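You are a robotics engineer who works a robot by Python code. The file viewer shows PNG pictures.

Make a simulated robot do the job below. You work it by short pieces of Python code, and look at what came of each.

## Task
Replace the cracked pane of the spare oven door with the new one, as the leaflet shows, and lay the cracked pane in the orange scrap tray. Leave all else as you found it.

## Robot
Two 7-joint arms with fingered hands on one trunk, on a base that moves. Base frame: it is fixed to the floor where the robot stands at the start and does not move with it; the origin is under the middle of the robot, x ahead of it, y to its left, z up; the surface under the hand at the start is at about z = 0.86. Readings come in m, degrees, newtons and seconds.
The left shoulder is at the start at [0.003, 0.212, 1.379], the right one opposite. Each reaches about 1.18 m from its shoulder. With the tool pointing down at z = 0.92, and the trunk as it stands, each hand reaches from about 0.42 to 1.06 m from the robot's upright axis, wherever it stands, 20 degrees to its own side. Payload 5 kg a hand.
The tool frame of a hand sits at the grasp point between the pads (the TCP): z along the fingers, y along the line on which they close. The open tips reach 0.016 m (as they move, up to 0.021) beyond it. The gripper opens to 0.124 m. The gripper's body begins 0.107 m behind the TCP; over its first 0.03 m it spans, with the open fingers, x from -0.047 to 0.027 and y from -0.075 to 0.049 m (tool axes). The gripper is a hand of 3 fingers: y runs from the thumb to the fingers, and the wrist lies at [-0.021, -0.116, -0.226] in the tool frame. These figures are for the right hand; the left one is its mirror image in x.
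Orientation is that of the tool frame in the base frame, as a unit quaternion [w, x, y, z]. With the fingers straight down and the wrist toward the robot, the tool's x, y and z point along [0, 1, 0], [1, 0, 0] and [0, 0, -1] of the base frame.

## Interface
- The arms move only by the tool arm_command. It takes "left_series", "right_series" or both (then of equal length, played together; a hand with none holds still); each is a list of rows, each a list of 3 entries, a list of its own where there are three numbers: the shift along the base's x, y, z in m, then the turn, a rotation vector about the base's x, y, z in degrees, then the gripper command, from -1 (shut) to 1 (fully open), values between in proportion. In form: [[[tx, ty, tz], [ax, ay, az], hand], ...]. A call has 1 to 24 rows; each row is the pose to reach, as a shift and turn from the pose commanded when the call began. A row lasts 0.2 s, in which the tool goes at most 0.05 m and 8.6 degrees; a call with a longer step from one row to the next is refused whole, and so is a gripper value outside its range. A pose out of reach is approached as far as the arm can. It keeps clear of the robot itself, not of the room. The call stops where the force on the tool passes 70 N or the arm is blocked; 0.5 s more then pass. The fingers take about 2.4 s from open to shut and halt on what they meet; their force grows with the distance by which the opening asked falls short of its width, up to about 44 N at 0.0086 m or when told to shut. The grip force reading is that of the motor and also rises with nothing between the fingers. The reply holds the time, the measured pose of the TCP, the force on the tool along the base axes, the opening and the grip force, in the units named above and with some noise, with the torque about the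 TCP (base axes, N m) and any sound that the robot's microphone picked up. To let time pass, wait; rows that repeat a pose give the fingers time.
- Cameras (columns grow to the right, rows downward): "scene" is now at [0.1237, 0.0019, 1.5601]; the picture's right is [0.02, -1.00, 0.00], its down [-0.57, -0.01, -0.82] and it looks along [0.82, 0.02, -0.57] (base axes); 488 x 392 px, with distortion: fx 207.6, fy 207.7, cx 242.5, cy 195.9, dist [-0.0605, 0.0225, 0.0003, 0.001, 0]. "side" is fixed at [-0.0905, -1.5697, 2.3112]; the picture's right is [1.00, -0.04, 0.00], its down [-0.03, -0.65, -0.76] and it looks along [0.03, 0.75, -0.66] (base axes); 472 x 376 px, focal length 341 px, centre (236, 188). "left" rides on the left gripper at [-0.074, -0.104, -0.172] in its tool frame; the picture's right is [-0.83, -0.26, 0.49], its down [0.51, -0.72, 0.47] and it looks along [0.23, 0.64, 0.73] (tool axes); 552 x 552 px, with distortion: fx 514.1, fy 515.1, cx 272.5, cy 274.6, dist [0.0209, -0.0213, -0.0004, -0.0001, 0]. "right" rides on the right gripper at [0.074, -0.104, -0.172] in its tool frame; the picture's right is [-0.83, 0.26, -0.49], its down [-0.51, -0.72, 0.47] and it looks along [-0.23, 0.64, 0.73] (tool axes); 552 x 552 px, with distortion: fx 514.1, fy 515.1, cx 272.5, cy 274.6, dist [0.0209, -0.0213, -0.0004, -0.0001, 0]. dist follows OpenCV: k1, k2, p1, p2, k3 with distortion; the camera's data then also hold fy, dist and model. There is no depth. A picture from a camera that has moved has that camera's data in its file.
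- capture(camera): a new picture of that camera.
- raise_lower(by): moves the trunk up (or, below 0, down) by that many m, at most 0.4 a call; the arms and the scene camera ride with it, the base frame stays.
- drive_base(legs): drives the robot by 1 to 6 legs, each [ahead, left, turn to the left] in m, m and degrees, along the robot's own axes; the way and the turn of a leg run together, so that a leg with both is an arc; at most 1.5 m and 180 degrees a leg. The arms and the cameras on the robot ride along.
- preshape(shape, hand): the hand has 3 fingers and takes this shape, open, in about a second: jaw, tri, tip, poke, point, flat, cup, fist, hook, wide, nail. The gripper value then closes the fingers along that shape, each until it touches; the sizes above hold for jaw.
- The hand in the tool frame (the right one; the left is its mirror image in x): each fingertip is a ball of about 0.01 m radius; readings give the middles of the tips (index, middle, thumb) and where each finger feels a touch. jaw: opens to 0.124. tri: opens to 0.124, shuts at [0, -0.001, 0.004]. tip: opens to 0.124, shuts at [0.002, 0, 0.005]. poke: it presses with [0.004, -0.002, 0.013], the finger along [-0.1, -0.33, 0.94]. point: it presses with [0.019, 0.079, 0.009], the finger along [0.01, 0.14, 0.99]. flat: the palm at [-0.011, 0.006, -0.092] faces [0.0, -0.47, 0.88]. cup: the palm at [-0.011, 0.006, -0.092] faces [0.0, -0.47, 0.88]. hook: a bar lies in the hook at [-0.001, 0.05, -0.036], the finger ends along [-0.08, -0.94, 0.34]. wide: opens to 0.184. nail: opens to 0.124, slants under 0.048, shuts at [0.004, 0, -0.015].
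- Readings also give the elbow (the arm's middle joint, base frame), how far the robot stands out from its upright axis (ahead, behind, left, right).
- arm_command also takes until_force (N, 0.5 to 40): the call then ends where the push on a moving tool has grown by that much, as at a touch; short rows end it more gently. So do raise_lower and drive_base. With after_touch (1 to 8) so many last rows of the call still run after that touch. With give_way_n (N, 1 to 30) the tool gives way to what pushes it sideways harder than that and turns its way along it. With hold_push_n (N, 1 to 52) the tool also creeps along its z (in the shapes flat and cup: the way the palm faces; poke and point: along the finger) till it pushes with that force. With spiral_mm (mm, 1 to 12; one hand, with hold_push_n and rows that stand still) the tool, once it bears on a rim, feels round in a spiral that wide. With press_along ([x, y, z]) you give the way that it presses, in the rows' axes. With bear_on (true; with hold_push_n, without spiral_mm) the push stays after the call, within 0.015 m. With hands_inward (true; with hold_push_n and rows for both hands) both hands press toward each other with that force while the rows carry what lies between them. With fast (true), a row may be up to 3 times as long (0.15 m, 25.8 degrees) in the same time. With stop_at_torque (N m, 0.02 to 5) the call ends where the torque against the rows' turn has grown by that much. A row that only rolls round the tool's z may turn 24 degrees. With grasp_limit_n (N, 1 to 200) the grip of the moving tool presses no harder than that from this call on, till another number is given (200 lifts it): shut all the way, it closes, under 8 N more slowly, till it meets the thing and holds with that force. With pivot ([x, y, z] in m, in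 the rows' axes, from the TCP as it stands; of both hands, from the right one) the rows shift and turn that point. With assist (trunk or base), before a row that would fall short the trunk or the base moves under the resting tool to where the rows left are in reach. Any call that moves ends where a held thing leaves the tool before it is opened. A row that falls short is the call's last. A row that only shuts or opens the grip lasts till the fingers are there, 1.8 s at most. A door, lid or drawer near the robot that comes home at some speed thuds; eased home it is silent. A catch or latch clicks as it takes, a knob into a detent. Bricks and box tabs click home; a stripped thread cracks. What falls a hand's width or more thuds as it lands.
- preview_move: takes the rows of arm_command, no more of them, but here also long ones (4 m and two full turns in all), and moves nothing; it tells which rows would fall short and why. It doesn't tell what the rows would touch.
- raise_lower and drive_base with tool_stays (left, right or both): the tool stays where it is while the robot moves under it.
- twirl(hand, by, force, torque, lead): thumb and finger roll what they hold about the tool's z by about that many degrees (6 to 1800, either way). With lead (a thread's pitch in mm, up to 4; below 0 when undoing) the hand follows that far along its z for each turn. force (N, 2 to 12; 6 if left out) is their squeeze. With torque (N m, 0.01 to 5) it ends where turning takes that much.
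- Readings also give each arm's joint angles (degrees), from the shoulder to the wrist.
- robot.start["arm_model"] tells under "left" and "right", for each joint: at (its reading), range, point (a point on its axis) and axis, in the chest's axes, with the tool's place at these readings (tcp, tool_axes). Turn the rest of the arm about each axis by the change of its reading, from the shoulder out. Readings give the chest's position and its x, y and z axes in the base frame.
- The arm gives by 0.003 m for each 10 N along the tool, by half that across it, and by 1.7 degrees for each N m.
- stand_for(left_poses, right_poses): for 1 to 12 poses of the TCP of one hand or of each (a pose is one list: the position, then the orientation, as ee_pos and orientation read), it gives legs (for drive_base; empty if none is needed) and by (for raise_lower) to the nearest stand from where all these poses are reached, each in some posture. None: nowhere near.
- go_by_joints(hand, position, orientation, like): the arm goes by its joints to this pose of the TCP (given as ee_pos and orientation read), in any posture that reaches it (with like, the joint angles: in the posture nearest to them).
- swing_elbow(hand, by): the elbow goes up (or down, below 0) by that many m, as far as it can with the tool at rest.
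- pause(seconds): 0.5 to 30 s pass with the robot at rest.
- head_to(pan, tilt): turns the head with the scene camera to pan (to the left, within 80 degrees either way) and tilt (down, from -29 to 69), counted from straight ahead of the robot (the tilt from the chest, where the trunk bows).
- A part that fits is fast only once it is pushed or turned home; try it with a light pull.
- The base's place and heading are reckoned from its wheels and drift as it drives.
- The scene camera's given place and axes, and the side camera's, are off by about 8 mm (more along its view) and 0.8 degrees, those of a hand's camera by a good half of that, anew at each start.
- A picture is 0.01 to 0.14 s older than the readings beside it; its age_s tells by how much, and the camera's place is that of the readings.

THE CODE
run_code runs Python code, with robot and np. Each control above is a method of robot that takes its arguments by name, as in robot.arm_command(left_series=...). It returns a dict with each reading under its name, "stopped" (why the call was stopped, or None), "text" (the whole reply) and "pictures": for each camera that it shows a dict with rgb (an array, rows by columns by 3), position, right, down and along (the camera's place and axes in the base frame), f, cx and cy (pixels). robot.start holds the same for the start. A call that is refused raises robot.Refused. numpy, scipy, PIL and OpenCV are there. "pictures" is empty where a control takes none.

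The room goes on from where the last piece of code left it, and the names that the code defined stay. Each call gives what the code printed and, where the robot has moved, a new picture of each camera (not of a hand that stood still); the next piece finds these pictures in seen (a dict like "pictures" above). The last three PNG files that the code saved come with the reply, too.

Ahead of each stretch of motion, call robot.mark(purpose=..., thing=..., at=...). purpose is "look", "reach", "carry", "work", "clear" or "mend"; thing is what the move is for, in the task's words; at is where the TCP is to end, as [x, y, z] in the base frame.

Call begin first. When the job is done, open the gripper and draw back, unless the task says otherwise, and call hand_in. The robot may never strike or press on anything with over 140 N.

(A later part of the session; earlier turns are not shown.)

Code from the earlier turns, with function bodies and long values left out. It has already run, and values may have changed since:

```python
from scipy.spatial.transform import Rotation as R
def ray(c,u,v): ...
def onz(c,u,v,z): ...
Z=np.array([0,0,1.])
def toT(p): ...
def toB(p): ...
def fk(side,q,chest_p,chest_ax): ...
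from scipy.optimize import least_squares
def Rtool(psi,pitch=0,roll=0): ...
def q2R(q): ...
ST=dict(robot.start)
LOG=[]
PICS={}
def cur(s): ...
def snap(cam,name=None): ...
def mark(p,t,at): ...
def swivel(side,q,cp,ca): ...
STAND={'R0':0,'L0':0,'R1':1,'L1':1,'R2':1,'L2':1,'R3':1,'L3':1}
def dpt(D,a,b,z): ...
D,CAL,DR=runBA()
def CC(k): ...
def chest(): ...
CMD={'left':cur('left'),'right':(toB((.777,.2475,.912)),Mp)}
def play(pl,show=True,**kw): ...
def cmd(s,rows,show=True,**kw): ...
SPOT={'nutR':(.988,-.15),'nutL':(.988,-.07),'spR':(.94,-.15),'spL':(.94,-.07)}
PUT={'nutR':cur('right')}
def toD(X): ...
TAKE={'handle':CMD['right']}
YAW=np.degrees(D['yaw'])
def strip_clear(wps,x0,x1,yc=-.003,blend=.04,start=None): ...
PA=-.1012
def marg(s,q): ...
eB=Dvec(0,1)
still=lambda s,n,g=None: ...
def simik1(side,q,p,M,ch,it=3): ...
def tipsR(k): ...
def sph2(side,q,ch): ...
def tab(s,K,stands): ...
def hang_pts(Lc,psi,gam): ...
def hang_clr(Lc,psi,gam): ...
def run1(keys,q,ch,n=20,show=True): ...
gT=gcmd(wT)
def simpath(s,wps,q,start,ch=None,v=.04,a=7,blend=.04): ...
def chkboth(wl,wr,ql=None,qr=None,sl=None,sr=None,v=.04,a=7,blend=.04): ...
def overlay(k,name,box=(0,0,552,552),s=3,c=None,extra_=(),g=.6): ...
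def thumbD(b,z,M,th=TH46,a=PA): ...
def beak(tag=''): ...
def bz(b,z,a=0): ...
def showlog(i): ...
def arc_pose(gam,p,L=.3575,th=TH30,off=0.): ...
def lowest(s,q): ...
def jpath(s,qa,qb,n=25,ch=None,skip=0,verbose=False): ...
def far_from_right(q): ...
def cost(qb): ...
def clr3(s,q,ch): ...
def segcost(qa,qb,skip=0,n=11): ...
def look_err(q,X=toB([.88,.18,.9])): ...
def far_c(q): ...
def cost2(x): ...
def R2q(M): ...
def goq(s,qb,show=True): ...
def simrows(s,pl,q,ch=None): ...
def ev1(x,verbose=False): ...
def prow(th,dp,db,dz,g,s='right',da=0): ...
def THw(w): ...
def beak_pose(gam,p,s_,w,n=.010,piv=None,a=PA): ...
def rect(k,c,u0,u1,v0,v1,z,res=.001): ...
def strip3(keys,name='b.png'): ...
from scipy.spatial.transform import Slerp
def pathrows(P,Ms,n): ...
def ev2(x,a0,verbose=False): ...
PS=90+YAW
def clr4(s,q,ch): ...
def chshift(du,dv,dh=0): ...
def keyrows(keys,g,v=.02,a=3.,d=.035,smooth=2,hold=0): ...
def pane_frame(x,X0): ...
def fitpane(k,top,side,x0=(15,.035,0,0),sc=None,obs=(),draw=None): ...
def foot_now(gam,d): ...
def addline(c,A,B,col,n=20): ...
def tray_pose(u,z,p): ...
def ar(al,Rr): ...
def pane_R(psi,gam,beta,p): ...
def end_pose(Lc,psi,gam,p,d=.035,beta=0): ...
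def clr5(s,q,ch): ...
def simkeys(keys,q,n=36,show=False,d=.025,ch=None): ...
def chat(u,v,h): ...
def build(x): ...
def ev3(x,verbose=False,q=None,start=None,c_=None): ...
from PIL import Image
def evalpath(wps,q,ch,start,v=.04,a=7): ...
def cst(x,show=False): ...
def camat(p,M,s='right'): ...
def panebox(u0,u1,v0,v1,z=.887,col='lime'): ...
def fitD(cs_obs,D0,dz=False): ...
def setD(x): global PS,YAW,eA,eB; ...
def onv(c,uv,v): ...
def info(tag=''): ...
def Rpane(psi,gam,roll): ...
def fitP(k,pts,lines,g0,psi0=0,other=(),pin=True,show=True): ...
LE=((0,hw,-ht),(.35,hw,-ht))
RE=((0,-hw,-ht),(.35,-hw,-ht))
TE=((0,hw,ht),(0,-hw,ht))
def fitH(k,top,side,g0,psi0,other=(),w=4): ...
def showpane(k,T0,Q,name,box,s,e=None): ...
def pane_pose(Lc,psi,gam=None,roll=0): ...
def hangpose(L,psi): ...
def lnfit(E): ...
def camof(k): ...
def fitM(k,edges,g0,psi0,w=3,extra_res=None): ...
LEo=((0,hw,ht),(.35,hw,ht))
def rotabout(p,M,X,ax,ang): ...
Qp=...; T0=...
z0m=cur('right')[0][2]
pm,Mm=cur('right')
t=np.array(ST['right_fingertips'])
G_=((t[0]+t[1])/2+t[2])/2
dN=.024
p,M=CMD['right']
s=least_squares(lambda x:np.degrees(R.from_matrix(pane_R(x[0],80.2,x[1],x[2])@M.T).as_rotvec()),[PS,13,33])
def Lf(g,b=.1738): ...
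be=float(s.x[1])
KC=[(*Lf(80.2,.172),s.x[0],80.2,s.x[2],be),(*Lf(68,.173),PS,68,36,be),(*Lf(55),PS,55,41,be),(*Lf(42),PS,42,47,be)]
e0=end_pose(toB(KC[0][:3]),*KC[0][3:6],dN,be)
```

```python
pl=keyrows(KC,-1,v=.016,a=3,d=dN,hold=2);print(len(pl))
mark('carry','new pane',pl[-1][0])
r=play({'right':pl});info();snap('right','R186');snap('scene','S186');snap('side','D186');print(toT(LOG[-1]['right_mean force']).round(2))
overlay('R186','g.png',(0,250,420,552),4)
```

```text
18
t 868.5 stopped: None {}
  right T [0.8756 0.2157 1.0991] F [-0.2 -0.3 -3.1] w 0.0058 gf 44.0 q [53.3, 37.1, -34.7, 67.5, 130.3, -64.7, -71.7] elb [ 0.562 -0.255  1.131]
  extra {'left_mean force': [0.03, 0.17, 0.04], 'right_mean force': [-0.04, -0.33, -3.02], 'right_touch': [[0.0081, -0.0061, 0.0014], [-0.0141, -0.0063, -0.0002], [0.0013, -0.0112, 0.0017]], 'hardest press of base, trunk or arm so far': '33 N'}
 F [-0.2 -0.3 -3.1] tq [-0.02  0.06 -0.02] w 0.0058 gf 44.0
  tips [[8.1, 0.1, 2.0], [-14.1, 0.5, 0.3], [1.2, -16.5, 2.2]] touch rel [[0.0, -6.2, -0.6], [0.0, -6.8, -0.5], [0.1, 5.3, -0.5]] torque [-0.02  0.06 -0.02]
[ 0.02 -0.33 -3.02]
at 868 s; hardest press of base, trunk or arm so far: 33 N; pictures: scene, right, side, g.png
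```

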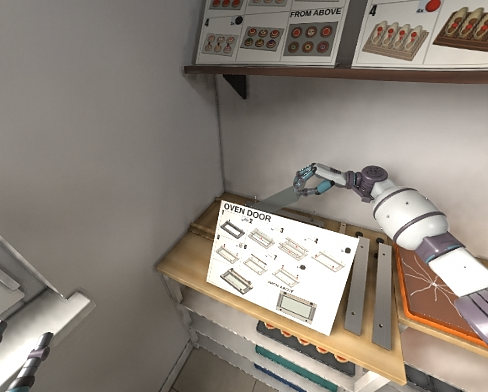

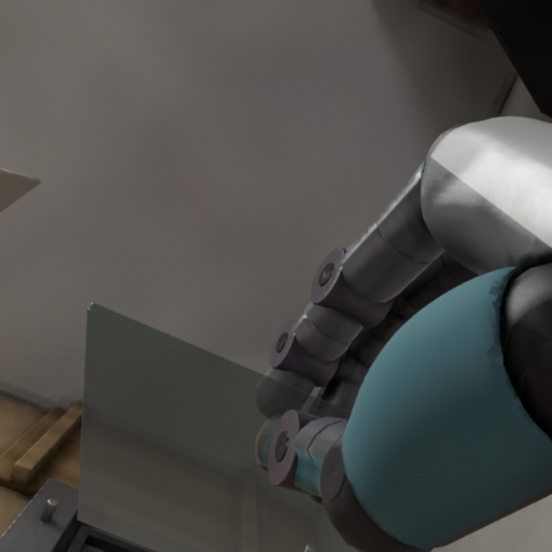

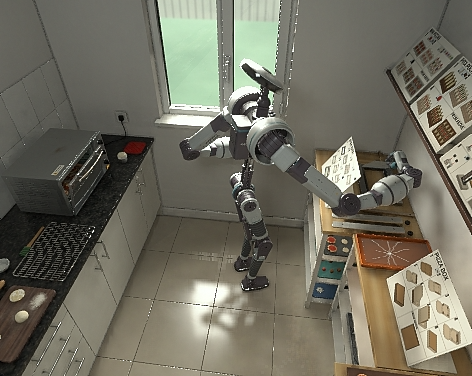

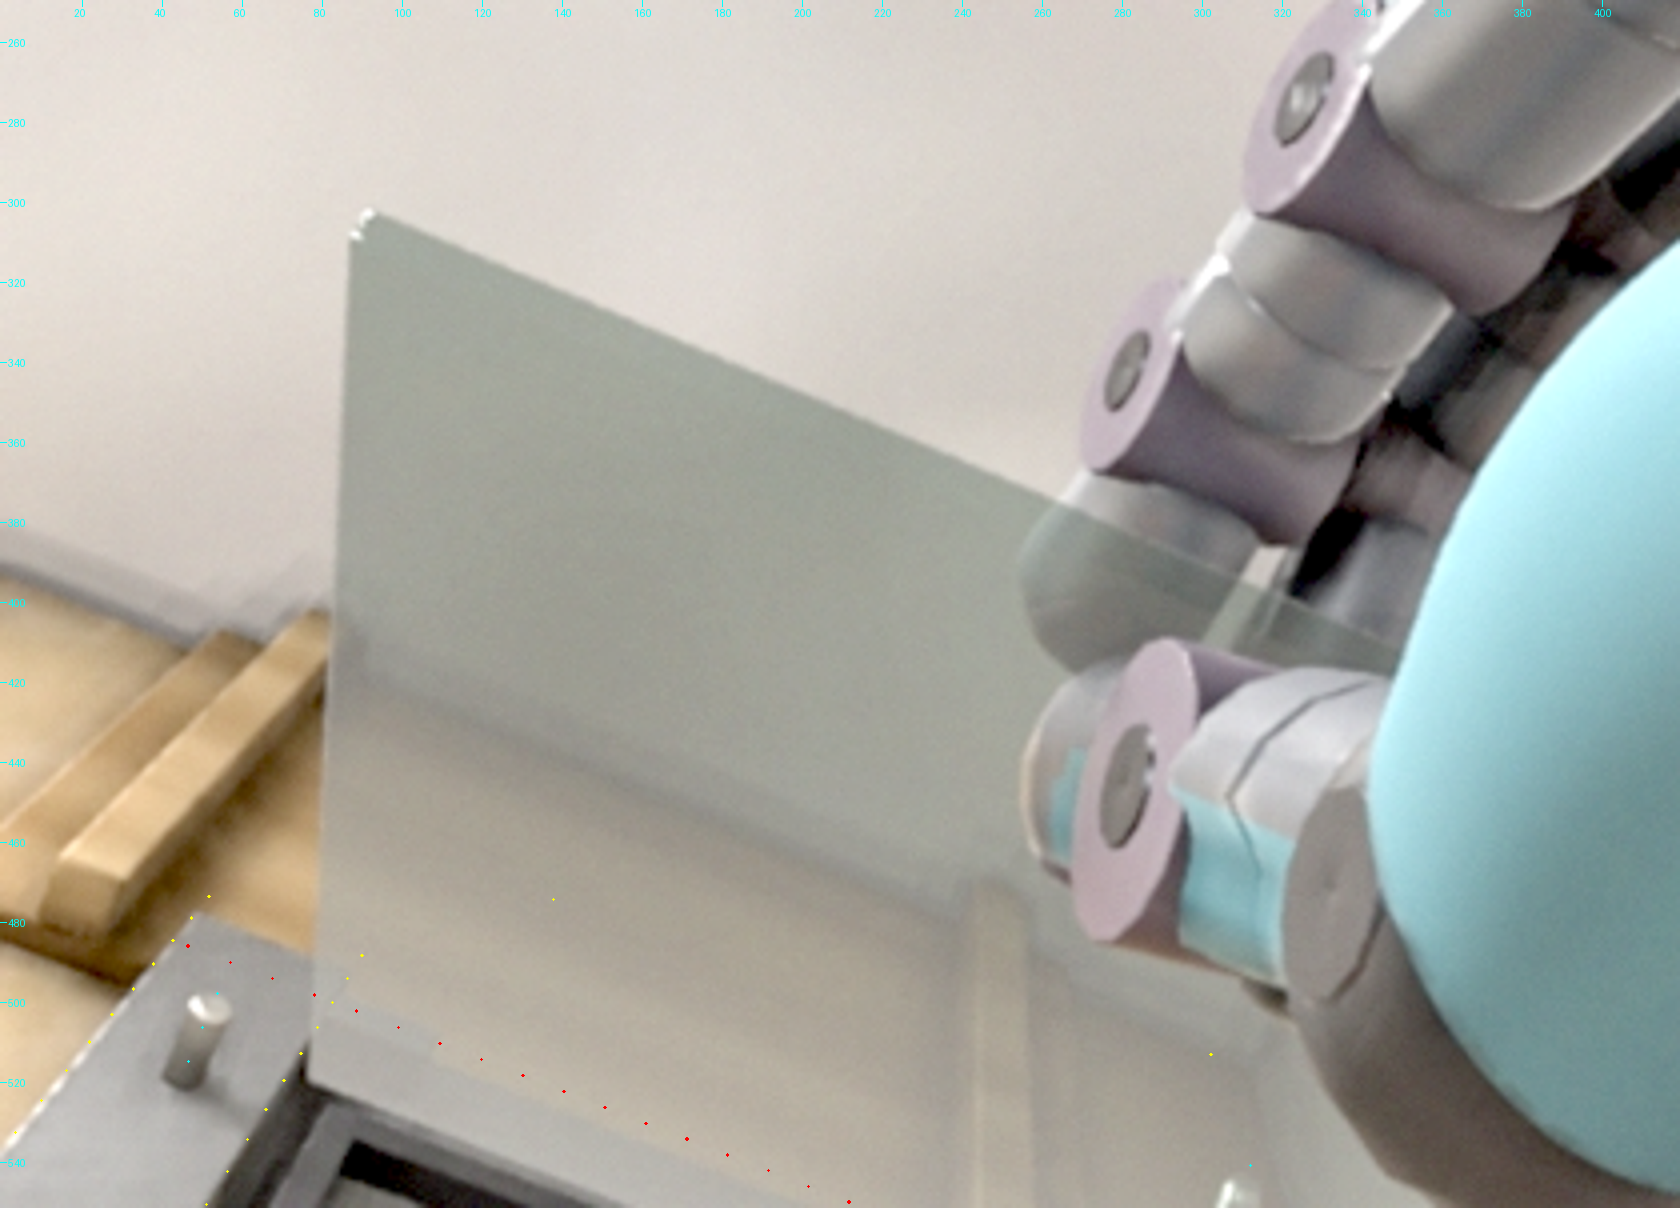

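```python
mark('carry','new pane',CMD['right'][0])
r=cmd('right',still('right',6,gT));beak('open');snap('right','R187')
```

```text
t 871.1 stopped: None {}
  right T [0.8766 0.2151 1.0994] F [ 0.6 -3.4 -1.9] w 0.0469 gf 0.1 q [53.2, 37.1, -34.7, 67.6, 130.2, -64.6, -71.7] elb [ 0.56  -0.256  1.131]
  extra {'left_mean force': [0.07, -0.02, -0.07], 'right_mean force': [0.11, -1.63, -1.6], 'right_touch': [None, None, [0.0004, -0.0284, 0.0027]], 'hardest press of base, trunk or arm so far': '33 N'}
open 871.1 F a,b,z [ 0.4 -1.6 -1.6] w 0.0469 gf 0.1 tq [-0.02 -0.04 -0.02] q [53, 37, -35, 68, 130, -65, -72] sw 51.6
      0 [ 8.9 32.2  5.4] D [-0.1106 -0.0395  1.1206] 
      1 [-15.7  31.9   3.7] D [-0.0861 -0.0373  1.1182] 
      2 [ -0.1 -35.9   4.1] D [-0.1013 -0.0855  1.0704] touch a,b,z [-0.2  4.   6.5]
at 871 s; hardest press of base, trunk or arm so far: 33 N; pictures: scene, right, side
```

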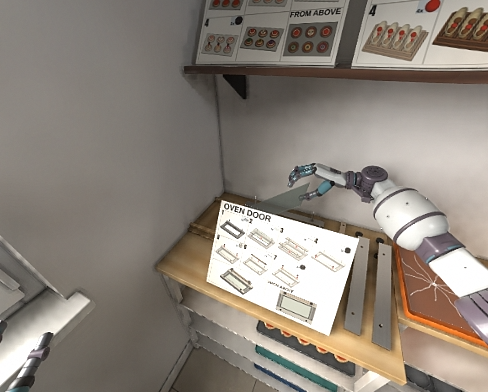

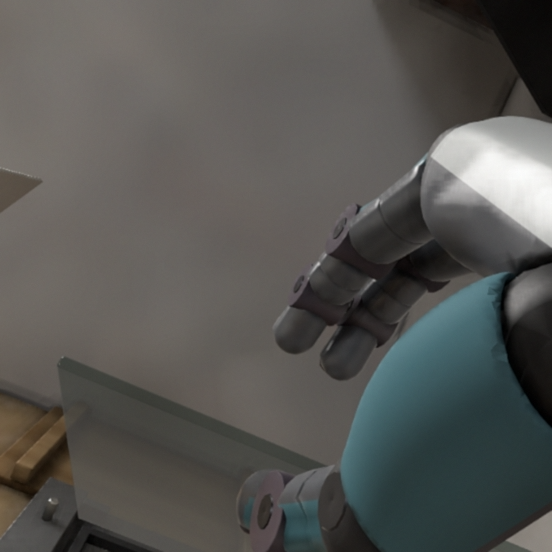

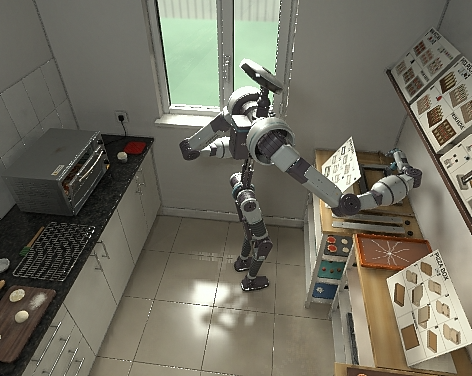

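```python
def thumb_on(gam,dt):
    g=np.radians(gam);b0=.176-.0043*np.sin(g);z0=max(.8727,.8804-(b0-.16)*np.tan(g))
    return np.array([b0-(.35-dt)*np.cos(g)-.0095*np.sin(g),z0+(.35-dt)*np.sin(g)-.0095*np.cos(g)])
TH=np.array(ST['right_fingertips'][2]);p,M=CMD['right'];tb=toD(p+M@TH);print(tb,thumb_on(39,.0243))
Mend=Rtool(PS+10,-44);Sl=Slerp([0,1],R.from_matrix([M,Mend]));e0=tb[1:]-thumb_on(39,.0243)
n=17;w_=np.ones(n);w_[:2]=(.3,.7);w_[-3:]=(.8,.5,.25);fs=np.cumsum(w_)/w_.sum()
pl=[]
for f in fs:
    Mi=Sl(min(f,1)).as_matrix();b_,z_=thumb_on(39-29*f,.0243-.004*f)+e0*(1-f);pl.append((dpt(D,PA,b_,z_)-Mi@TH,Mi,gT))
pl+=[pl[-1]]*2;Q=simrows('right',pl,np.array(ST['right_joint angles'],float));print(Q[-1].round(),{a:b for a,b in clr5('right',Q[-1],chest()).items() if b[0]<.06})
mark('carry','new pane',pl[-1][0])
r=play({'right':pl});beak('g10');snap('right','R188');overlay('R188','g.png',(0,250,552,552),3)
```

```text
[-0.1027 -0.0874  1.069 ] [-0.0858  1.0703]
[ 46.  37. -33.  59. 129. -71. -92.] {'self': (0.036, 'cam')}
t 875.0 stopped: None {}
  right T [0.8714 0.1502 0.9554] F [ 0.7 -2.4 -1.3] w 0.0481 gf 0.1 q [45.8, 36.9, -32.9, 59.6, 129.6, -70.7, -91.7] elb [ 0.529 -0.266  1.093]
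  extra {'left_mean force': [-0.43, 0.24, 0.23], 'right_mean force': [-0.03, -3.57, -1.56], 'right_touch': [None, None, [-0.0003, -0.036, -0.0191]], 'hardest press of base, trunk or arm so far': '33 N'}
g10 875.0 F a,b,z [ 0.6 -3.5 -1.6] w 0.0481 gf 0.1 tq [0.05 0.04 0.01] q [46, 37, -33, 60, 130, -71, -92] sw 53.7
      0 [ 8.9 32.2  5.4] D [-0.1186 -0.1041  0.974 ] 
      1 [-15.7  31.9   3.7] D [-0.0941 -0.1012  0.9751] 
      2 [  0.3 -38.2   3.2] D [-0.101  -0.1537  0.9264] touch a,b,z [  3.  -13.7  17.5]
at 875 s; hardest press of base, trunk or arm so far: 33 N; pictures: scene, right, side, g.png
```

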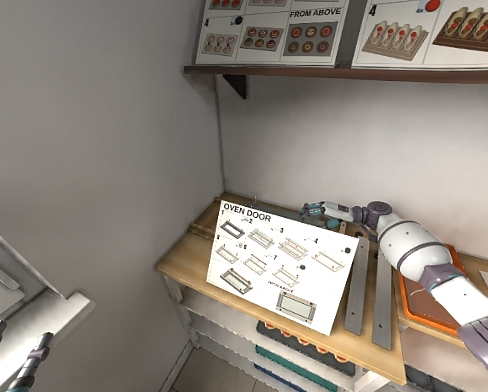

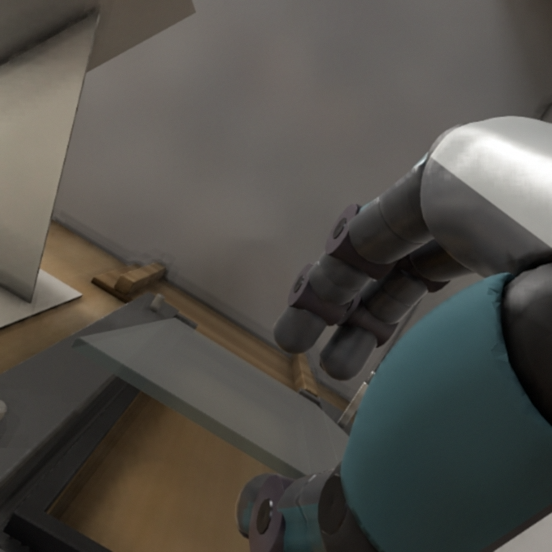

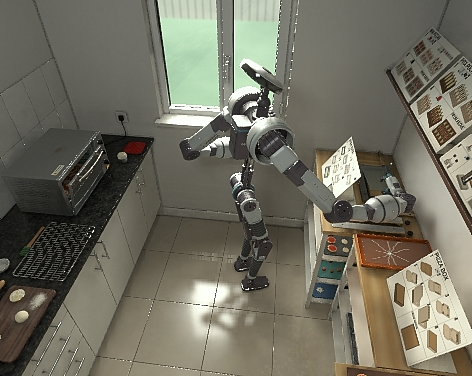

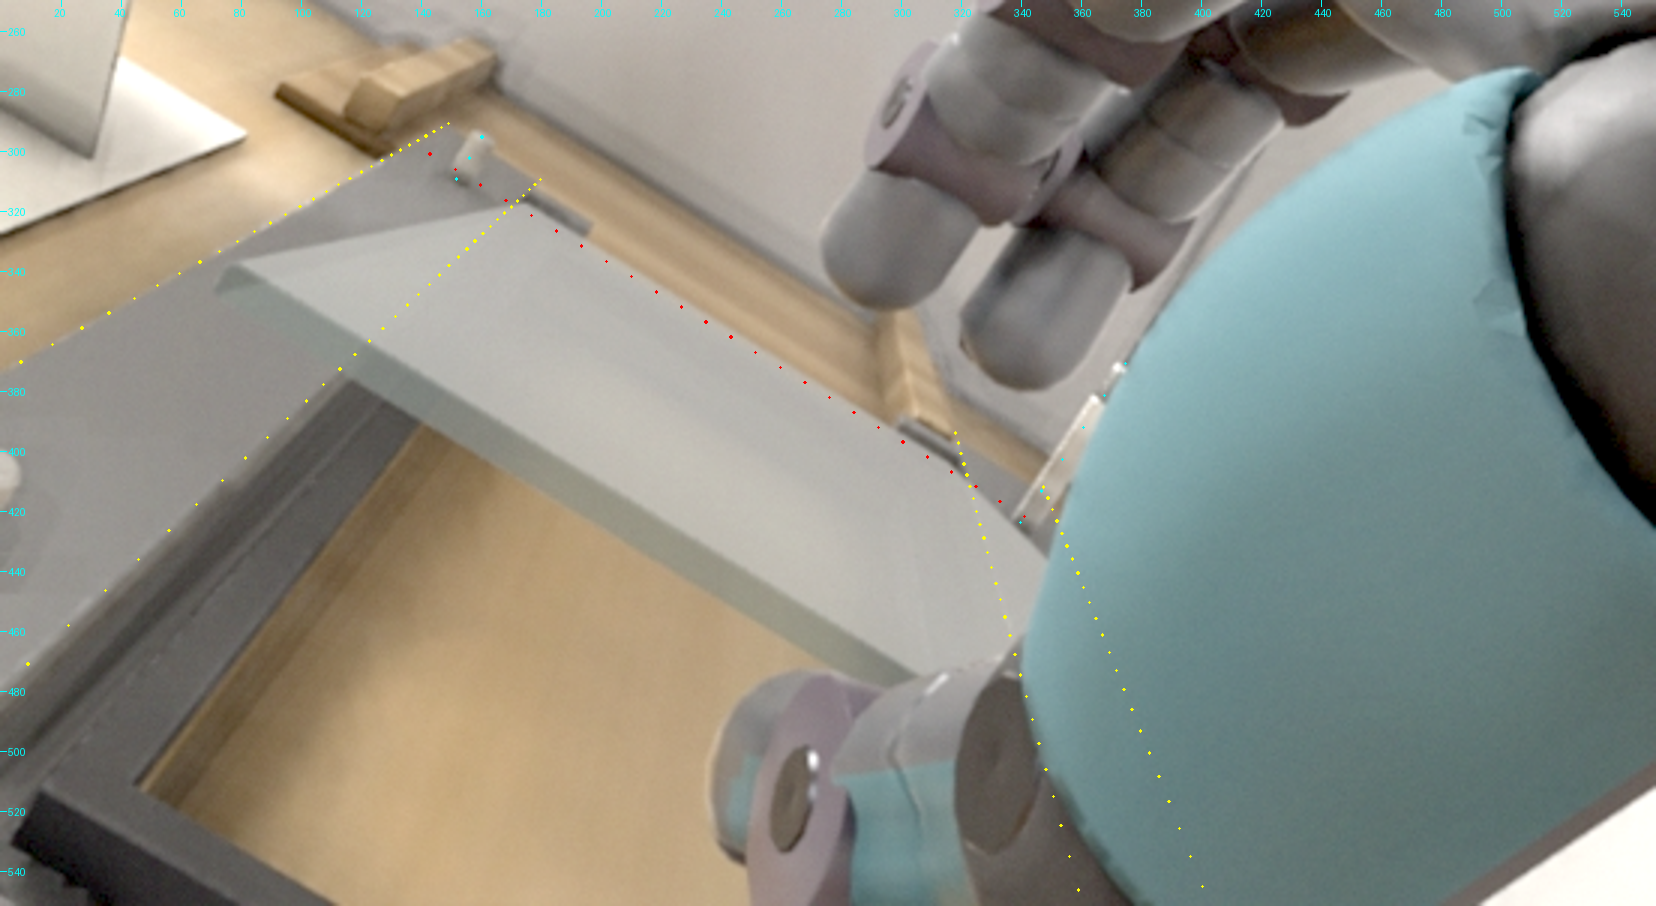

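```python
c=CC('R188');o,d_=ray(c,76,337.5)
for zz in(.946,.948,.950): print(toD(o+d_*(zz-o[2])/d_[2]).round(4))
TH=np.array(ST['right_fingertips'][2]);p,M=CMD['right'];print(toD(p+M@TH))
t0_=toD(cur('right')[0]+cur('right')[1]@TH)
pts=[(-.155,.921),(-.157,.913),(-.160,.905),(-.164,.897),(-.168,.891),(-.171,.8875),(-.1735,.8862),(-.176,.8857),(-.178,.8855),(-.180,.8855),(-.182,.8855),(-.184,.8855),(-.186,.8855),(-.189,.8855),(-.193,.886),(-.195,.8865),(-.195,.8865)]
rows=[[bz(b_-t0_[1],z_-t0_[2]),[0,0,0],gT] for b_,z_ in pts]
mark('carry','new pane',p+rows[-1][0])
r=cmd('right',rows);beak('down');snap('right','R189');overlay('R189','g.png',(0,200,552,552),3);print(r['text'][-400:])
```

```text
[-0.1849 -0.1615  0.946 ]
[-0.1839 -0.1666  0.948 ]
[-0.1828 -0.1716  0.95  ]
[-0.1012 -0.1534  0.9247]
t 878.8 stopped: None {}
  right T [0.8694 0.1129 0.916 ] F [ 0.3 -0.5 -0.8] w 0.0442 gf 0.1 q [44.3, 37.3, -32.2, 55.0, 131.0, -74.2, -96.7] elb [ 0.523 -0.271  1.084]
  extra {'hardest press of base, trunk or arm so far': '33 N'}
down 878.8 F a,b,z [ 0.3 -0.5 -0.8] w 0.0442 gf 0.1 tq [0.   0.   0.01] q [44, 37, -32, 55, 131, -74, -97] sw 55.0
      0 [ 8.9 32.2  5.4] D [-0.1201 -0.1414  0.9346] 
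      1 [-15.7  31.9   3.7] D [-0.0956 -0.1385  0.9357] 
      2 [  0.4 -34.3   4.7] D [-0.1033 -0.1873  0.8887] 
 allow a turn about the tool's z of: [70.0, -90.0]
trunk travel left (down, up): [-0.563, 0.0]
robot x, y, heading: [0.0929, 0.0488, 14.0]
stands out: [0.778, 0.421, 0.485, 0.593]
chest position: [0.0766, 0.0417, 1.3801]
chest axes: [[0.9632, 0.2414, -0.1184], [-0.2431, 0.97, 0.0], [0.1148, 0.0288, 0.993]]
head pan, tilt: [1.1, 34.8]
hardest press of base, trunk or arm so far: 33 N
stops so far: 5
at 879 s; hardest press of base, trunk or arm so far: 33 N; pictures: scene, right, side, g.png
```

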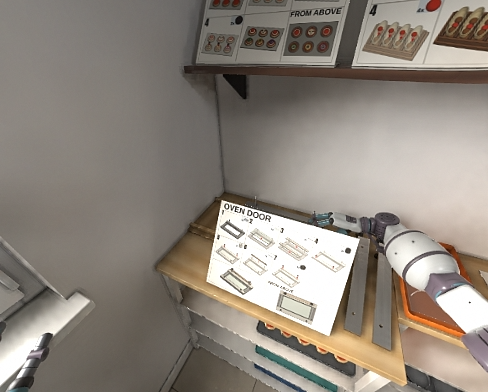

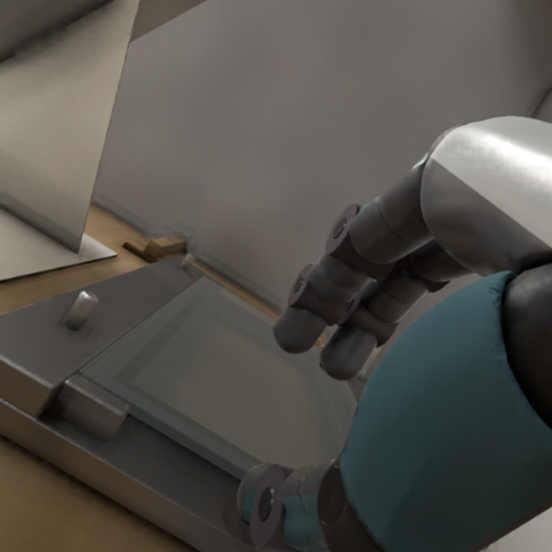

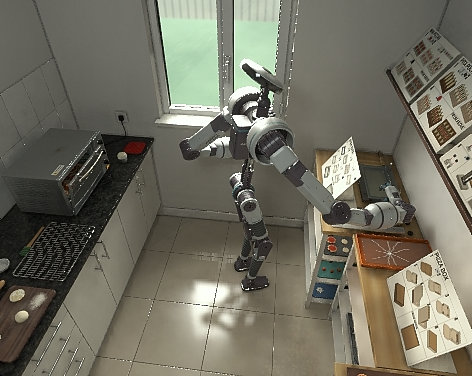

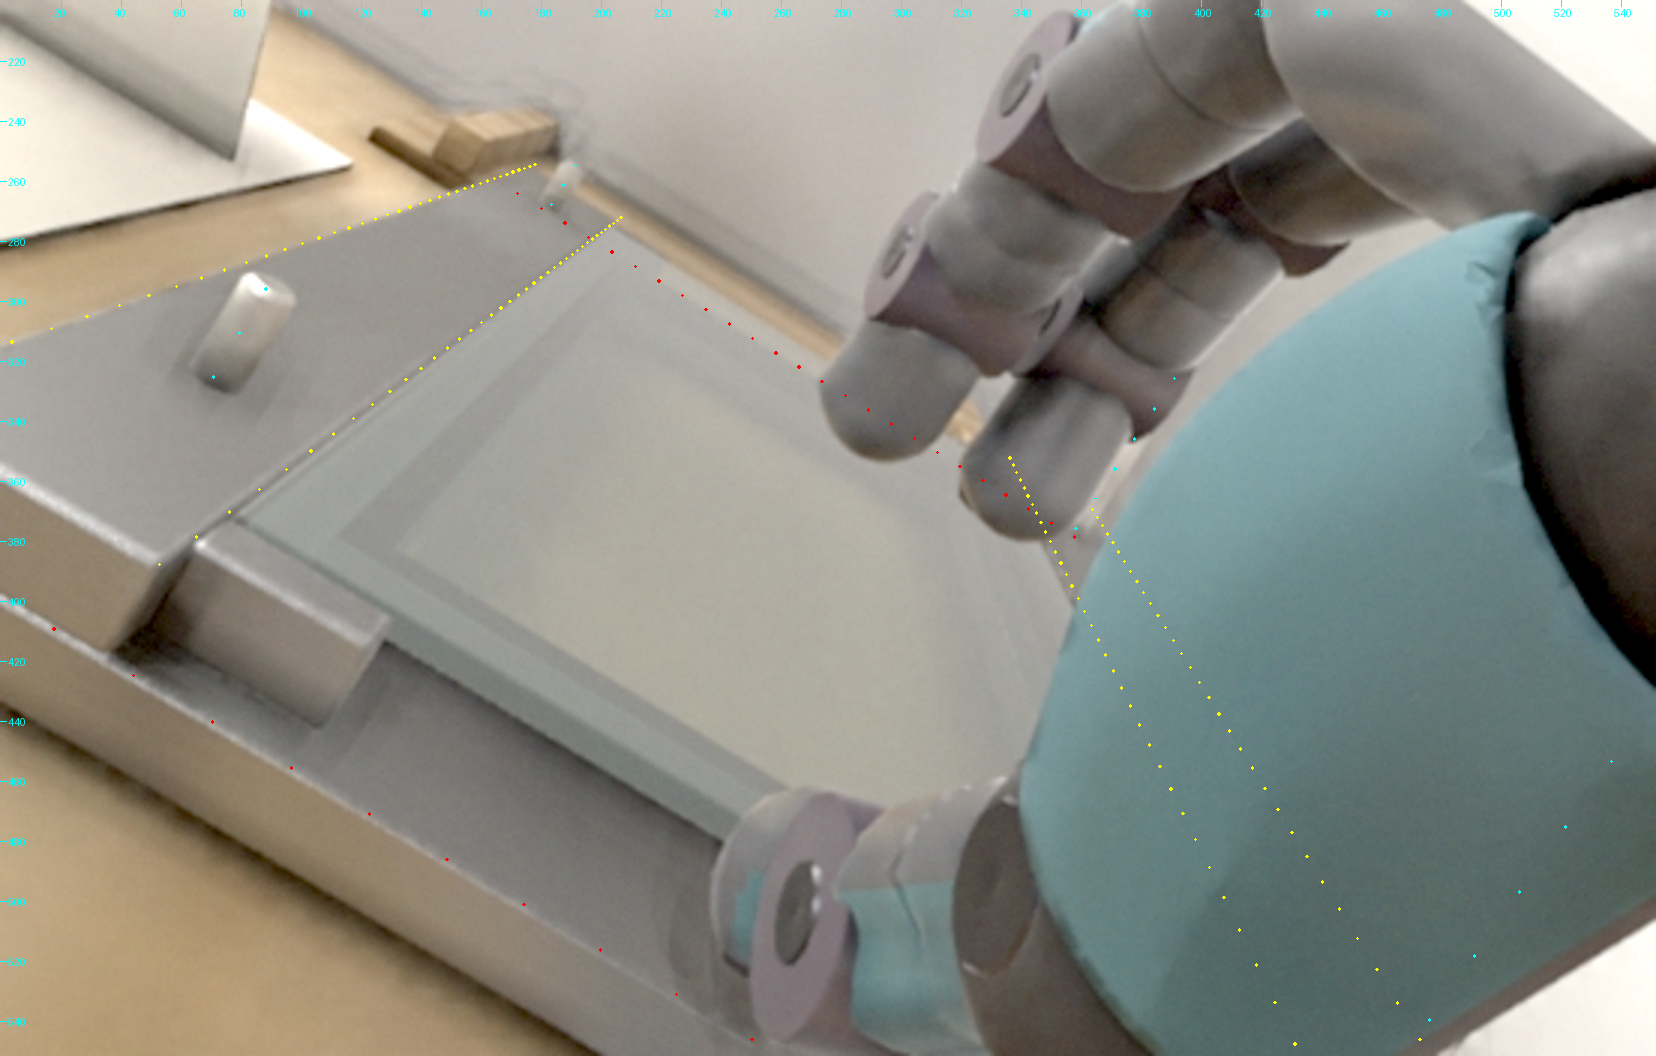

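```python
np.set_printoptions(precision=4,suppress=True)
for k,v in PUT.items(): print('PUT',k,v)
for k,v in TAKE.items(): print('TAKE',k,v)
print(SPOT,STAND,DR)
```

```text
PUT nutR (array([ 0.9479, -0.3215,  0.8754]), array([[-0.8211,  0.5708, -0.0038],
       [ 0.5708,  0.8211,  0.0012],
       [ 0.0038, -0.0012, -1.    ]]))
PUT nutL (array([ 0.97  , -0.2402,  0.8582]), array([[-0.8211,  0.5708,  0.0006],
       [ 0.5708,  0.8211,  0.0019],
       [ 0.0006,  0.0019, -1.    ]]))
PUT handle (array([ 0.8686, -0.1547,  0.8762]), array([[-0.9852,  0.1714, -0.0045],
       [ 0.1714,  0.9852, -0.0056],
       [ 0.0035, -0.0063, -1.    ]]))
PUT spR (array([ 0.8873, -0.3085,  0.8835]), array([[-0.8211,  0.5708,  0.0063],
       [ 0.5708,  0.8211,  0.0001],
       [-0.0051,  0.0037, -1.    ]]))
PUT spL (array([ 0.9115, -0.2384,  0.8838]), array([[-0.8153,  0.5791, -0.0006],
       [ 0.5791,  0.8153, -0.0019],
       [-0.0006, -0.0019, -1.    ]]))
PUT capR (array([ 0.8698, -0.2802,  0.8561]), array([[-0.9662,  0.2577,  0.0073],
       [ 0.2577,  0.9646,  0.0555],
       [ 0.0073,  0.0555, -0.9984]]))
PUT capL (array([ 0.8812, -0.2134,  0.8541]), array([[-0.9667,  0.2558,  0.0077],
       [ 0.2559,  0.9657,  0.0434],
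       [ 0.0037,  0.0439, -0.999 ]]))
PUT nutprop (array([0.9874, 0.0146, 0.9015]), array([[-0.9142,  0.4052,  0.002 ],
       [ 0.4052,  0.9142, -0.0004],
       [-0.002 ,  0.0004, -1.    ]]))
PUT rear (array([ 0.708 , -0.2742,  0.8808]), array([[-0.9696,  0.227 ,  0.0917],
       [ 0.2257,  0.9739, -0.0246],
       [-0.0949, -0.0032, -0.9955]]))
PUT front (array([ 0.7457, -0.1994,  0.8827]), array([[-0.9742,  0.222 ,  0.0398],
       [ 0.2232,  0.9742,  0.0317],
       [-0.0317,  0.0398, -0.9987]]))
TAKE handle (array([1.0071, 0.0708, 0.9297]), array([[ 0.1909,  0.9816,  0.    ],
       [ 0.9816, -0.1909,  0.    ],
       [ 0.    ,  0.    , -1.    ]]))
TAKE rear (array([0.991 , 0.0887, 0.9007]), array([[ 0.3086,  0.9505,  0.0353],
       [ 0.9492, -0.3054, -0.0756],
       [-0.0611,  0.0568, -0.9965]]))
TAKE nutL (array([ 0.9616, -0.2362,  0.8772]), array([[-0.82  ,  0.5723,  0.0018],
       [ 0.5723,  0.82  ,  0.0057],
       [ 0.0018,  0.0057, -1.    ]]))
TAKE front (array([0.8117, 0.114 , 0.8769]), array([[-0.1945, -0.9765,  0.0932],
       [-0.9809,  0.1935, -0.0191],
       [ 0.0006, -0.0951, -0.9955]]))
{'nutR': (0.988, -0.15), 'nutL': (np.float64(0.9918057956520303), np.float64(-0.06737615529143307)), 'spR': (0.938, -0.15), 'spL': (0.938, -0.075), 'capR': (0.9, -0.125), 'capL': (0.9, -0.06)} {'R0': 0, 'L0': 0, 'R1': 1, 'L1': 1, 'R2': 1, 'L2': 1, 'R3': 1, 'L3': 1, 'R4': 2, 'L4': 2} [[ 0.0016 -0.0014 -0.0004]
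 [ 0.0015  0.0005  0.0008]
 [ 0.0006  0.0017 -0.0014]]
at 879 s; hardest press of base, trunk or arm so far: 33 N; pictures: none, as the robot has not moved
```

```python
ks=['R102','R103','Rput_rear','R115','R116','Rput_front']
im=Image.new('RGB',(552*3,552*2))
for i,k in enumerate(ks):
    a=PICS[k]['rgb'].astype(float);a=(np.clip(a/np.percentile(a,99.5),0,1)**.7*255).astype(np.uint8);im.paste(Image.fromarray(a),(552*(i%3),552*(i//3)))
    st=PICS[k]['st'];M=q2R(st['right_orientation']);print(k,st['clock'],toT(st['right_ee_pos']).round(4),'y',toT(M[:,1]).round(3),'z',toT(M[:,2]).round(3),st['right_grip_width'],st['right_fingertips'],st['right_joint angles'],st['robot x, y, heading'],st['chest position'])
im.save('m.png')
```

```text
R102 541.4 [0.9624 0.2573 0.9199] y [ 0.99  -0.139  0.003] z [ 0.003  0.    -1.   ] 0.0411 [[0.0091, 0.0302, 0.0053], [-0.0154, 0.0307, 0.0036], [0.0007, -0.0288, 0.0028]] [71.8, 24.5, -83.2, 86.5, 30.6, -87.0, 94.2] [0.2297, -0.0214, 12.0] [0.2178, -0.029, 1.3825]
R103 543.2 [0.9629 0.2583 0.9712] y [ 0.99  -0.139  0.003] z [ 0.003  0.    -1.   ] 0.0409 [[0.0091, 0.0302, 0.0053], [-0.0154, 0.0307, 0.0036], [0.0009, -0.0291, 0.0027]] [74.7, 25.2, -81.6, 89.3, 33.1, -90.6, 93.0] [0.2297, -0.0214, 12.0] [0.2181, -0.0291, 1.3823]
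Rput_rear 550.5 [ 0.7449 -0.1471  0.8808] y [ 0.054  0.999 -0.003] z [ 0.095 -0.008 -0.995] 0.0405 [[0.0079, 0.0303, 0.0052], [-0.0154, 0.0311, 0.0037], [0.0007, -0.0293, 0.0031]] [62.7, 85.0, -93.4, 122.4, 84.7, -26.0, -37.6] [0.2297, -0.0214, 12.0] [0.2185, -0.0289, 1.383]
R115 592.5 [0.7746 0.2621 0.9006] y [-0.999 -0.013  0.037] z [-0.037 -0.001 -0.999] 0.037 [[0.0088, 0.0273, 0.0055], [-0.0157, 0.0263, 0.005], [-0.0005, -0.032, 0.0043]] [74.2, 18.6, -85.8, 71.8, 108.4, -91.9, -107.3] [0.2297, -0.0214, 12.0] [0.2172, -0.0286, 1.3813]
R116 594.4 [0.7765 0.2623 0.928 ] y [-0.999 -0.013  0.041] z [-0.041 -0.002 -0.999] 0.0368 [[0.0087, 0.0265, 0.0046], [-0.0157, 0.0263, 0.005], [-0.0005, -0.032, 0.0043]] [75.3, 19.2, -84.5, 73.5, 109.2, -93.4, -105.5] [0.2297, -0.0214, 12.0] [0.2177, -0.0286, 1.3813]
Rput_front 602.5 [ 0.769  -0.0669  0.8827] y [0.049 0.998 0.04 ] z [ 0.034  0.038 -0.999] 0.0372 [[0.0077, 0.027, 0.0051], [-0.0146, 0.0269, 0.005], [0.0002, -0.0325, 0.0032]] [59.2, 75.7, -85.3, 118.0, 86.0, -30.4, -33.0] [0.2297, -0.0214, 12.0] [0.2193, -0.0284, 1.3816]
at 879 s; hardest press of base, trunk or arm so far: 33 N; pictures: m.png
```

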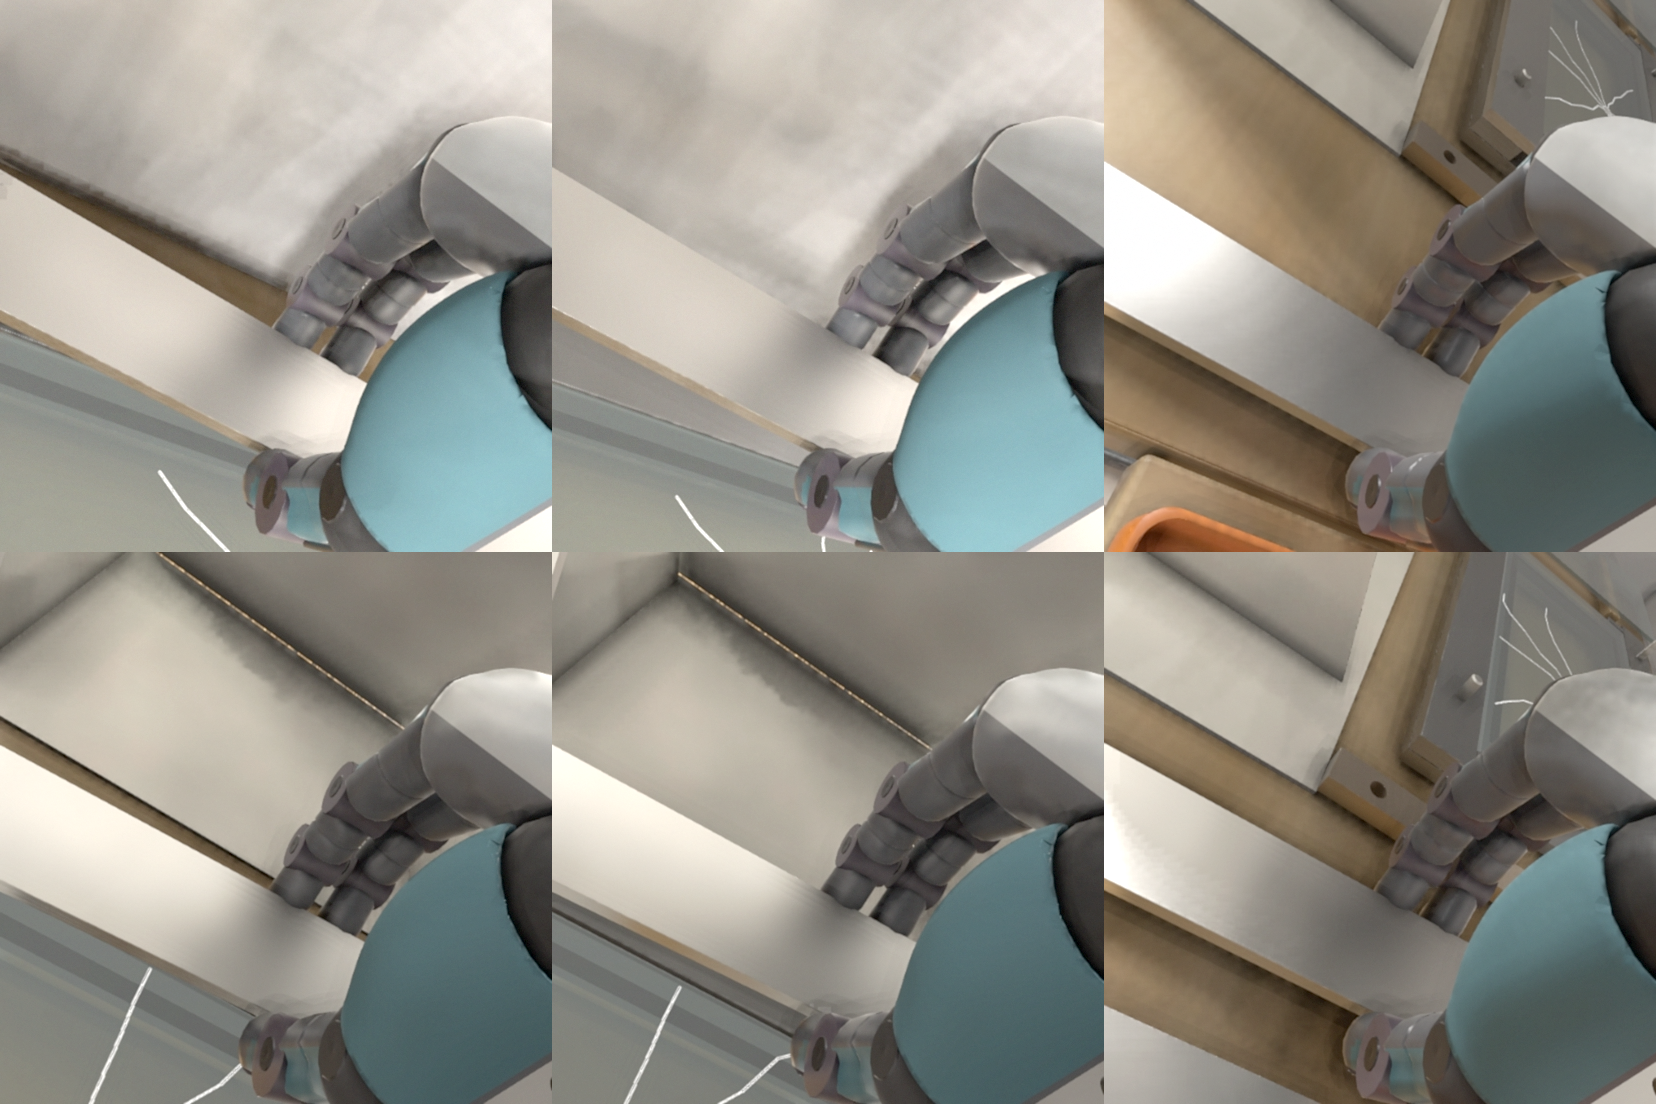

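```python
for l in LOG:
    if 540<l.get('clock',0)<604 and l.get('right_gripper_force',0)>10: print(l['clock'],toT(l['right_ee_pos']).round(3),toT(l.get('right_mean force',l['right_force'])).round(1),toT(l['right_wrist_torque']).round(2),l['right_gripper_force'],l.get('right_touch'))
for k in('R102','Rput_rear','R115','Rput_front'):
    st=PICS[k]['st'];print(k,swivel('right',np.array(st['right_joint angles']),np.array(st['chest position']),np.array(st['chest axes'])))
```

```text
541.4 [0.962 0.257 0.92 ] [-0.2 -1.  -0.6] [-0.    0.01  0.  ] 20.1 [[0.0092, 0.0239, 0.0047], [-0.0166, 0.024, 0.0038], [-0.0007, -0.0212, 0.0029]]
543.2 [0.963 0.258 0.971] [-0.  -0.5 -0.7] [-0.01  0.02 -0.01] 19.9 [[0.0086, 0.0236, 0.0052], [-0.0158, 0.0239, 0.0045], [0.0014, -0.0214, 0.003]]
548.6 [ 0.744 -0.146  0.892] [-0.7  0.4 -1.1] [ 0.01  0.04 -0.01] 19.7 [[0.0084, 0.0242, 0.0052], [-0.015, 0.0238, 0.0051], [0.0, -0.0209, 0.0021]]
550.5 [ 0.745 -0.147  0.881] [ 1.   0.4 -0.9] [ 0.02  0.02 -0.01] 19.4 [[0.0088, 0.0241, 0.0051], [-0.0152, 0.0241, 0.004], [0.0008, -0.0211, 0.003]]
577.6 [0.78  0.253 0.877] [ 1.1 -0.2  4.1] [-0.05  0.02  0.04] 21.8 [[0.0018, 0.0213, -0.0127], None, [0.002, -0.0246, -0.0111]]
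579.3 [0.779 0.254 0.898] [-0.8  1.1 -1. ] [ 0.02  0.01 -0.09] 25.4 [[0.0041, 0.0199, -0.0133], None, [-0.0021, -0.0241, -0.0033]]
581.0 [0.773 0.255 0.89 ] [0.  1.2 3.5] [-0.03 -0.09 -0.09] 25.9 [[0.0034, 0.0201, -0.0141], None, [-0.0016, -0.0242, -0.0047]]
592.5 [0.775 0.262 0.901] [ 0.2 -0.1  1.4] [-0.01 -0.09  0.04] 19.6 [[0.0088, 0.0199, 0.005], [-0.0156, 0.02, 0.0058], [0.001, -0.0255, 0.0044]]
594.4 [0.777 0.262 0.928] [ 0.2 -0.1 -0.6] [ 0.04 -0.    0.  ] 19.8 [[0.008, 0.0195, 0.0047], [-0.0165, 0.0198, 0.0052], [0.0002, -0.0254, 0.0046]]
597.6 [ 0.784 -0.028  0.936] [-0.7 -0.2 -0.9] [ 0.02 -0.02 -0.01] 19.9 [[0.0083, 0.0197, 0.005], [-0.0148, 0.0195, 0.0058], [-0.0005, -0.0251, 0.0034]]
600.9 [ 0.767 -0.067  0.89 ] [-0.   0.1 -0.9] [-0.02 -0.01  0.02] 19.9 [[0.0074, 0.0199, 0.0044], [-0.015, 0.0201, 0.005], [0.0015, -0.0248, 0.0036]]
602.5 [ 0.769 -0.067  0.883] [-0.2  0.8 -0.6] [ 0.    0.   -0.01] 19.4 [[0.0072, 0.0203, 0.0053], [-0.0146, 0.0199, 0.0054], [-0.0003, -0.0256, 0.0044]]
R102 77.66343160438043
Rput_rear 109.55525995443828
R115 80.34557176204207
Rput_front 101.40900894181915
at 879 s; hardest press of base, trunk or arm so far: 33 N; pictures: none, as the robot has not moved
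```

```python
ch=chest();q0=np.array(ST['right_joint angles'],float)
cA=chat(.23,.04,12);print(toT(cA[0]),toT(PICS['R115']['st']['chest position']))
Mf=Rtool(87.3,-2,-3.9);pf=toB([.724,-.0648,.8796])
Mdoor=Rtool(180+YAW,-2,0);pdoor=dpt(D,-.1987-.003,-.033,.915)
wF=[(pf+Z*.035,Mf,-1),(toB([.775,-.062,.935]),Rtool(110,-2),-1),(toB([.785,-.04,.935]),Rtool(148,-2),-1),(toB([.79,.07,.935]),Rtool(176,-2),-1),(pdoor+Z*.015,Mdoor,-1)]
for sv in(60,75,90,105,115):
    qs=simik1('right',np.array([59.2,75.7,-85.3,118,86,-30.4,-33]),pf,Mf,cA,6)
    # walk the null space to the wanted swivel
    for _ in range(200):
        e=sv-swivel('right',qs,*cA)
        if abs(e)<.5: break
        t,T_,pts,axs=fk('right',qs,*cA);J=np.vstack([np.cross(axs,t-pts).T,axs.T]);nv=np.linalg.svd(J)[2][-1]
        s1=swivel('right',qs+nv*.5,*cA)-swivel('right',qs,*cA);qs=simik1('right',qs+nv*np.sign(s1*e)*min(2,abs(e)),pf,Mf,cA,2)
    print(sv,qs.round(),round(marg('right',qs)),{a:b for a,b in clr5('right',qs,cA).items() if b[0]<.06},'->',evalpath(wF,qs,cA,(pf,Mf),v=.03,a=6))
strip_clear(wF,.162,-.228,start=(pf,Mf))
```

```text
[0.2148 0.0309 1.3801] [0.2189 0.0096 1.3813]
60 [ -6.  49.  -3. 124.  69. -66. -43.] 20 {'leaf': (0.006, 'finger'), 'table': (0.051, 'palm'), 'self': (0.057, 'cam')} -> (25, {'leaf': (0.004, 'fore'), 'table': (0.057, 'palm'), 'self': (-0.016, 'cam')}, -3, [54, 15, -48, 78, 82, -116, -102], 44)
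75 [ -3.  61. -13. 124.  73. -53. -38.] 20 {'leaf': (0.006, 'finger'), 'table': (0.051, 'palm')} -> (25, {'leaf': (0.006, 'finger'), 'table': (0.057, 'palm'), 'self': (-0.009, 'cam')}, 1, [56, 17, -52, 78, 86, -113, -102], 49)
90 [ 10.  73. -33. 124.  75. -40. -32.] 20 {'leaf': (0.006, 'finger'), 'table': (0.051, 'palm')} -> (25, {'leaf': (0.006, 'finger'), 'table': (0.057, 'palm'), 'self': (-0.003, 'cam')}, 5, [59, 19, -57, 78, 90, -109, -101], 54)
105 [ 57.  80. -87. 124.  77. -27. -27.] 20 {'leaf': (0.006, 'finger'), 'table': (0.051, 'palm')} -> (25, {'leaf': (0.006, 'finger'), 'table': (0.057, 'palm'), 'self': (0.021, 'cam')}, 18, [76, 24, -85, 78, 110, -92, -105], 81)
115 [  97.   77. -131.  124.   75.  -18.  -21.] 16 {'leaf': (0.006, 'finger'), 'table': (0.051, 'palm')} -> (25, {'leaf': (0.006, 'finger'), 'shelf': (0.051, 'upper'), 'table': (0.057, 'palm'), 'self': (0.048, 'cam')}, 16, [94, 21, -114, 78, 132, -77, -114], 108)
strip: leaflet 0.037 studs [0.035 0.165] max u 0.993 min z 0.866
at 879 s; hardest press of base, trunk or arm so far: 33 N; pictures: none, as the robot has not moved
```

```python
c=CC('Rput_front')
for n,uv,z in(('plate corner',(214,238),.8615),('plate edge',(0,135),.8615),('strut foot',(238,128),.863),('strut base',(55,0),.863),('handle hole',(273,238),.8727)): print(n,toT(onz(c,*uv,z)).round(4))
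print(onv(c,(268,0),toT(onz(c,238,128,.863))[1]))
c=CC('R189');print('left strut',toT(onz(c,77,252.5,.863)).round(4),toT(onz(c,117,254,.8615)).round(4))
Image.fromarray(PICS['Rput_front']['rgb']).resize((1104,1104),Image.BICUBIC).save('g.png')
```

```text
plate corner [0.7187 0.006  0.8615]
plate edge [ 0.6208 -0.0043  0.8615]
strut foot [0.7076 0.0882 0.863 ]
strut base [0.5954 0.093  0.863 ]
handle hole [0.7433 0.0152 0.8727]
[0.6859 0.0882 0.9318]
left strut [0.7043 0.3423 0.863 ] [0.7148 0.4254 0.8615]
at 879 s; hardest press of base, trunk or arm so far: 33 N; pictures: g.png
```

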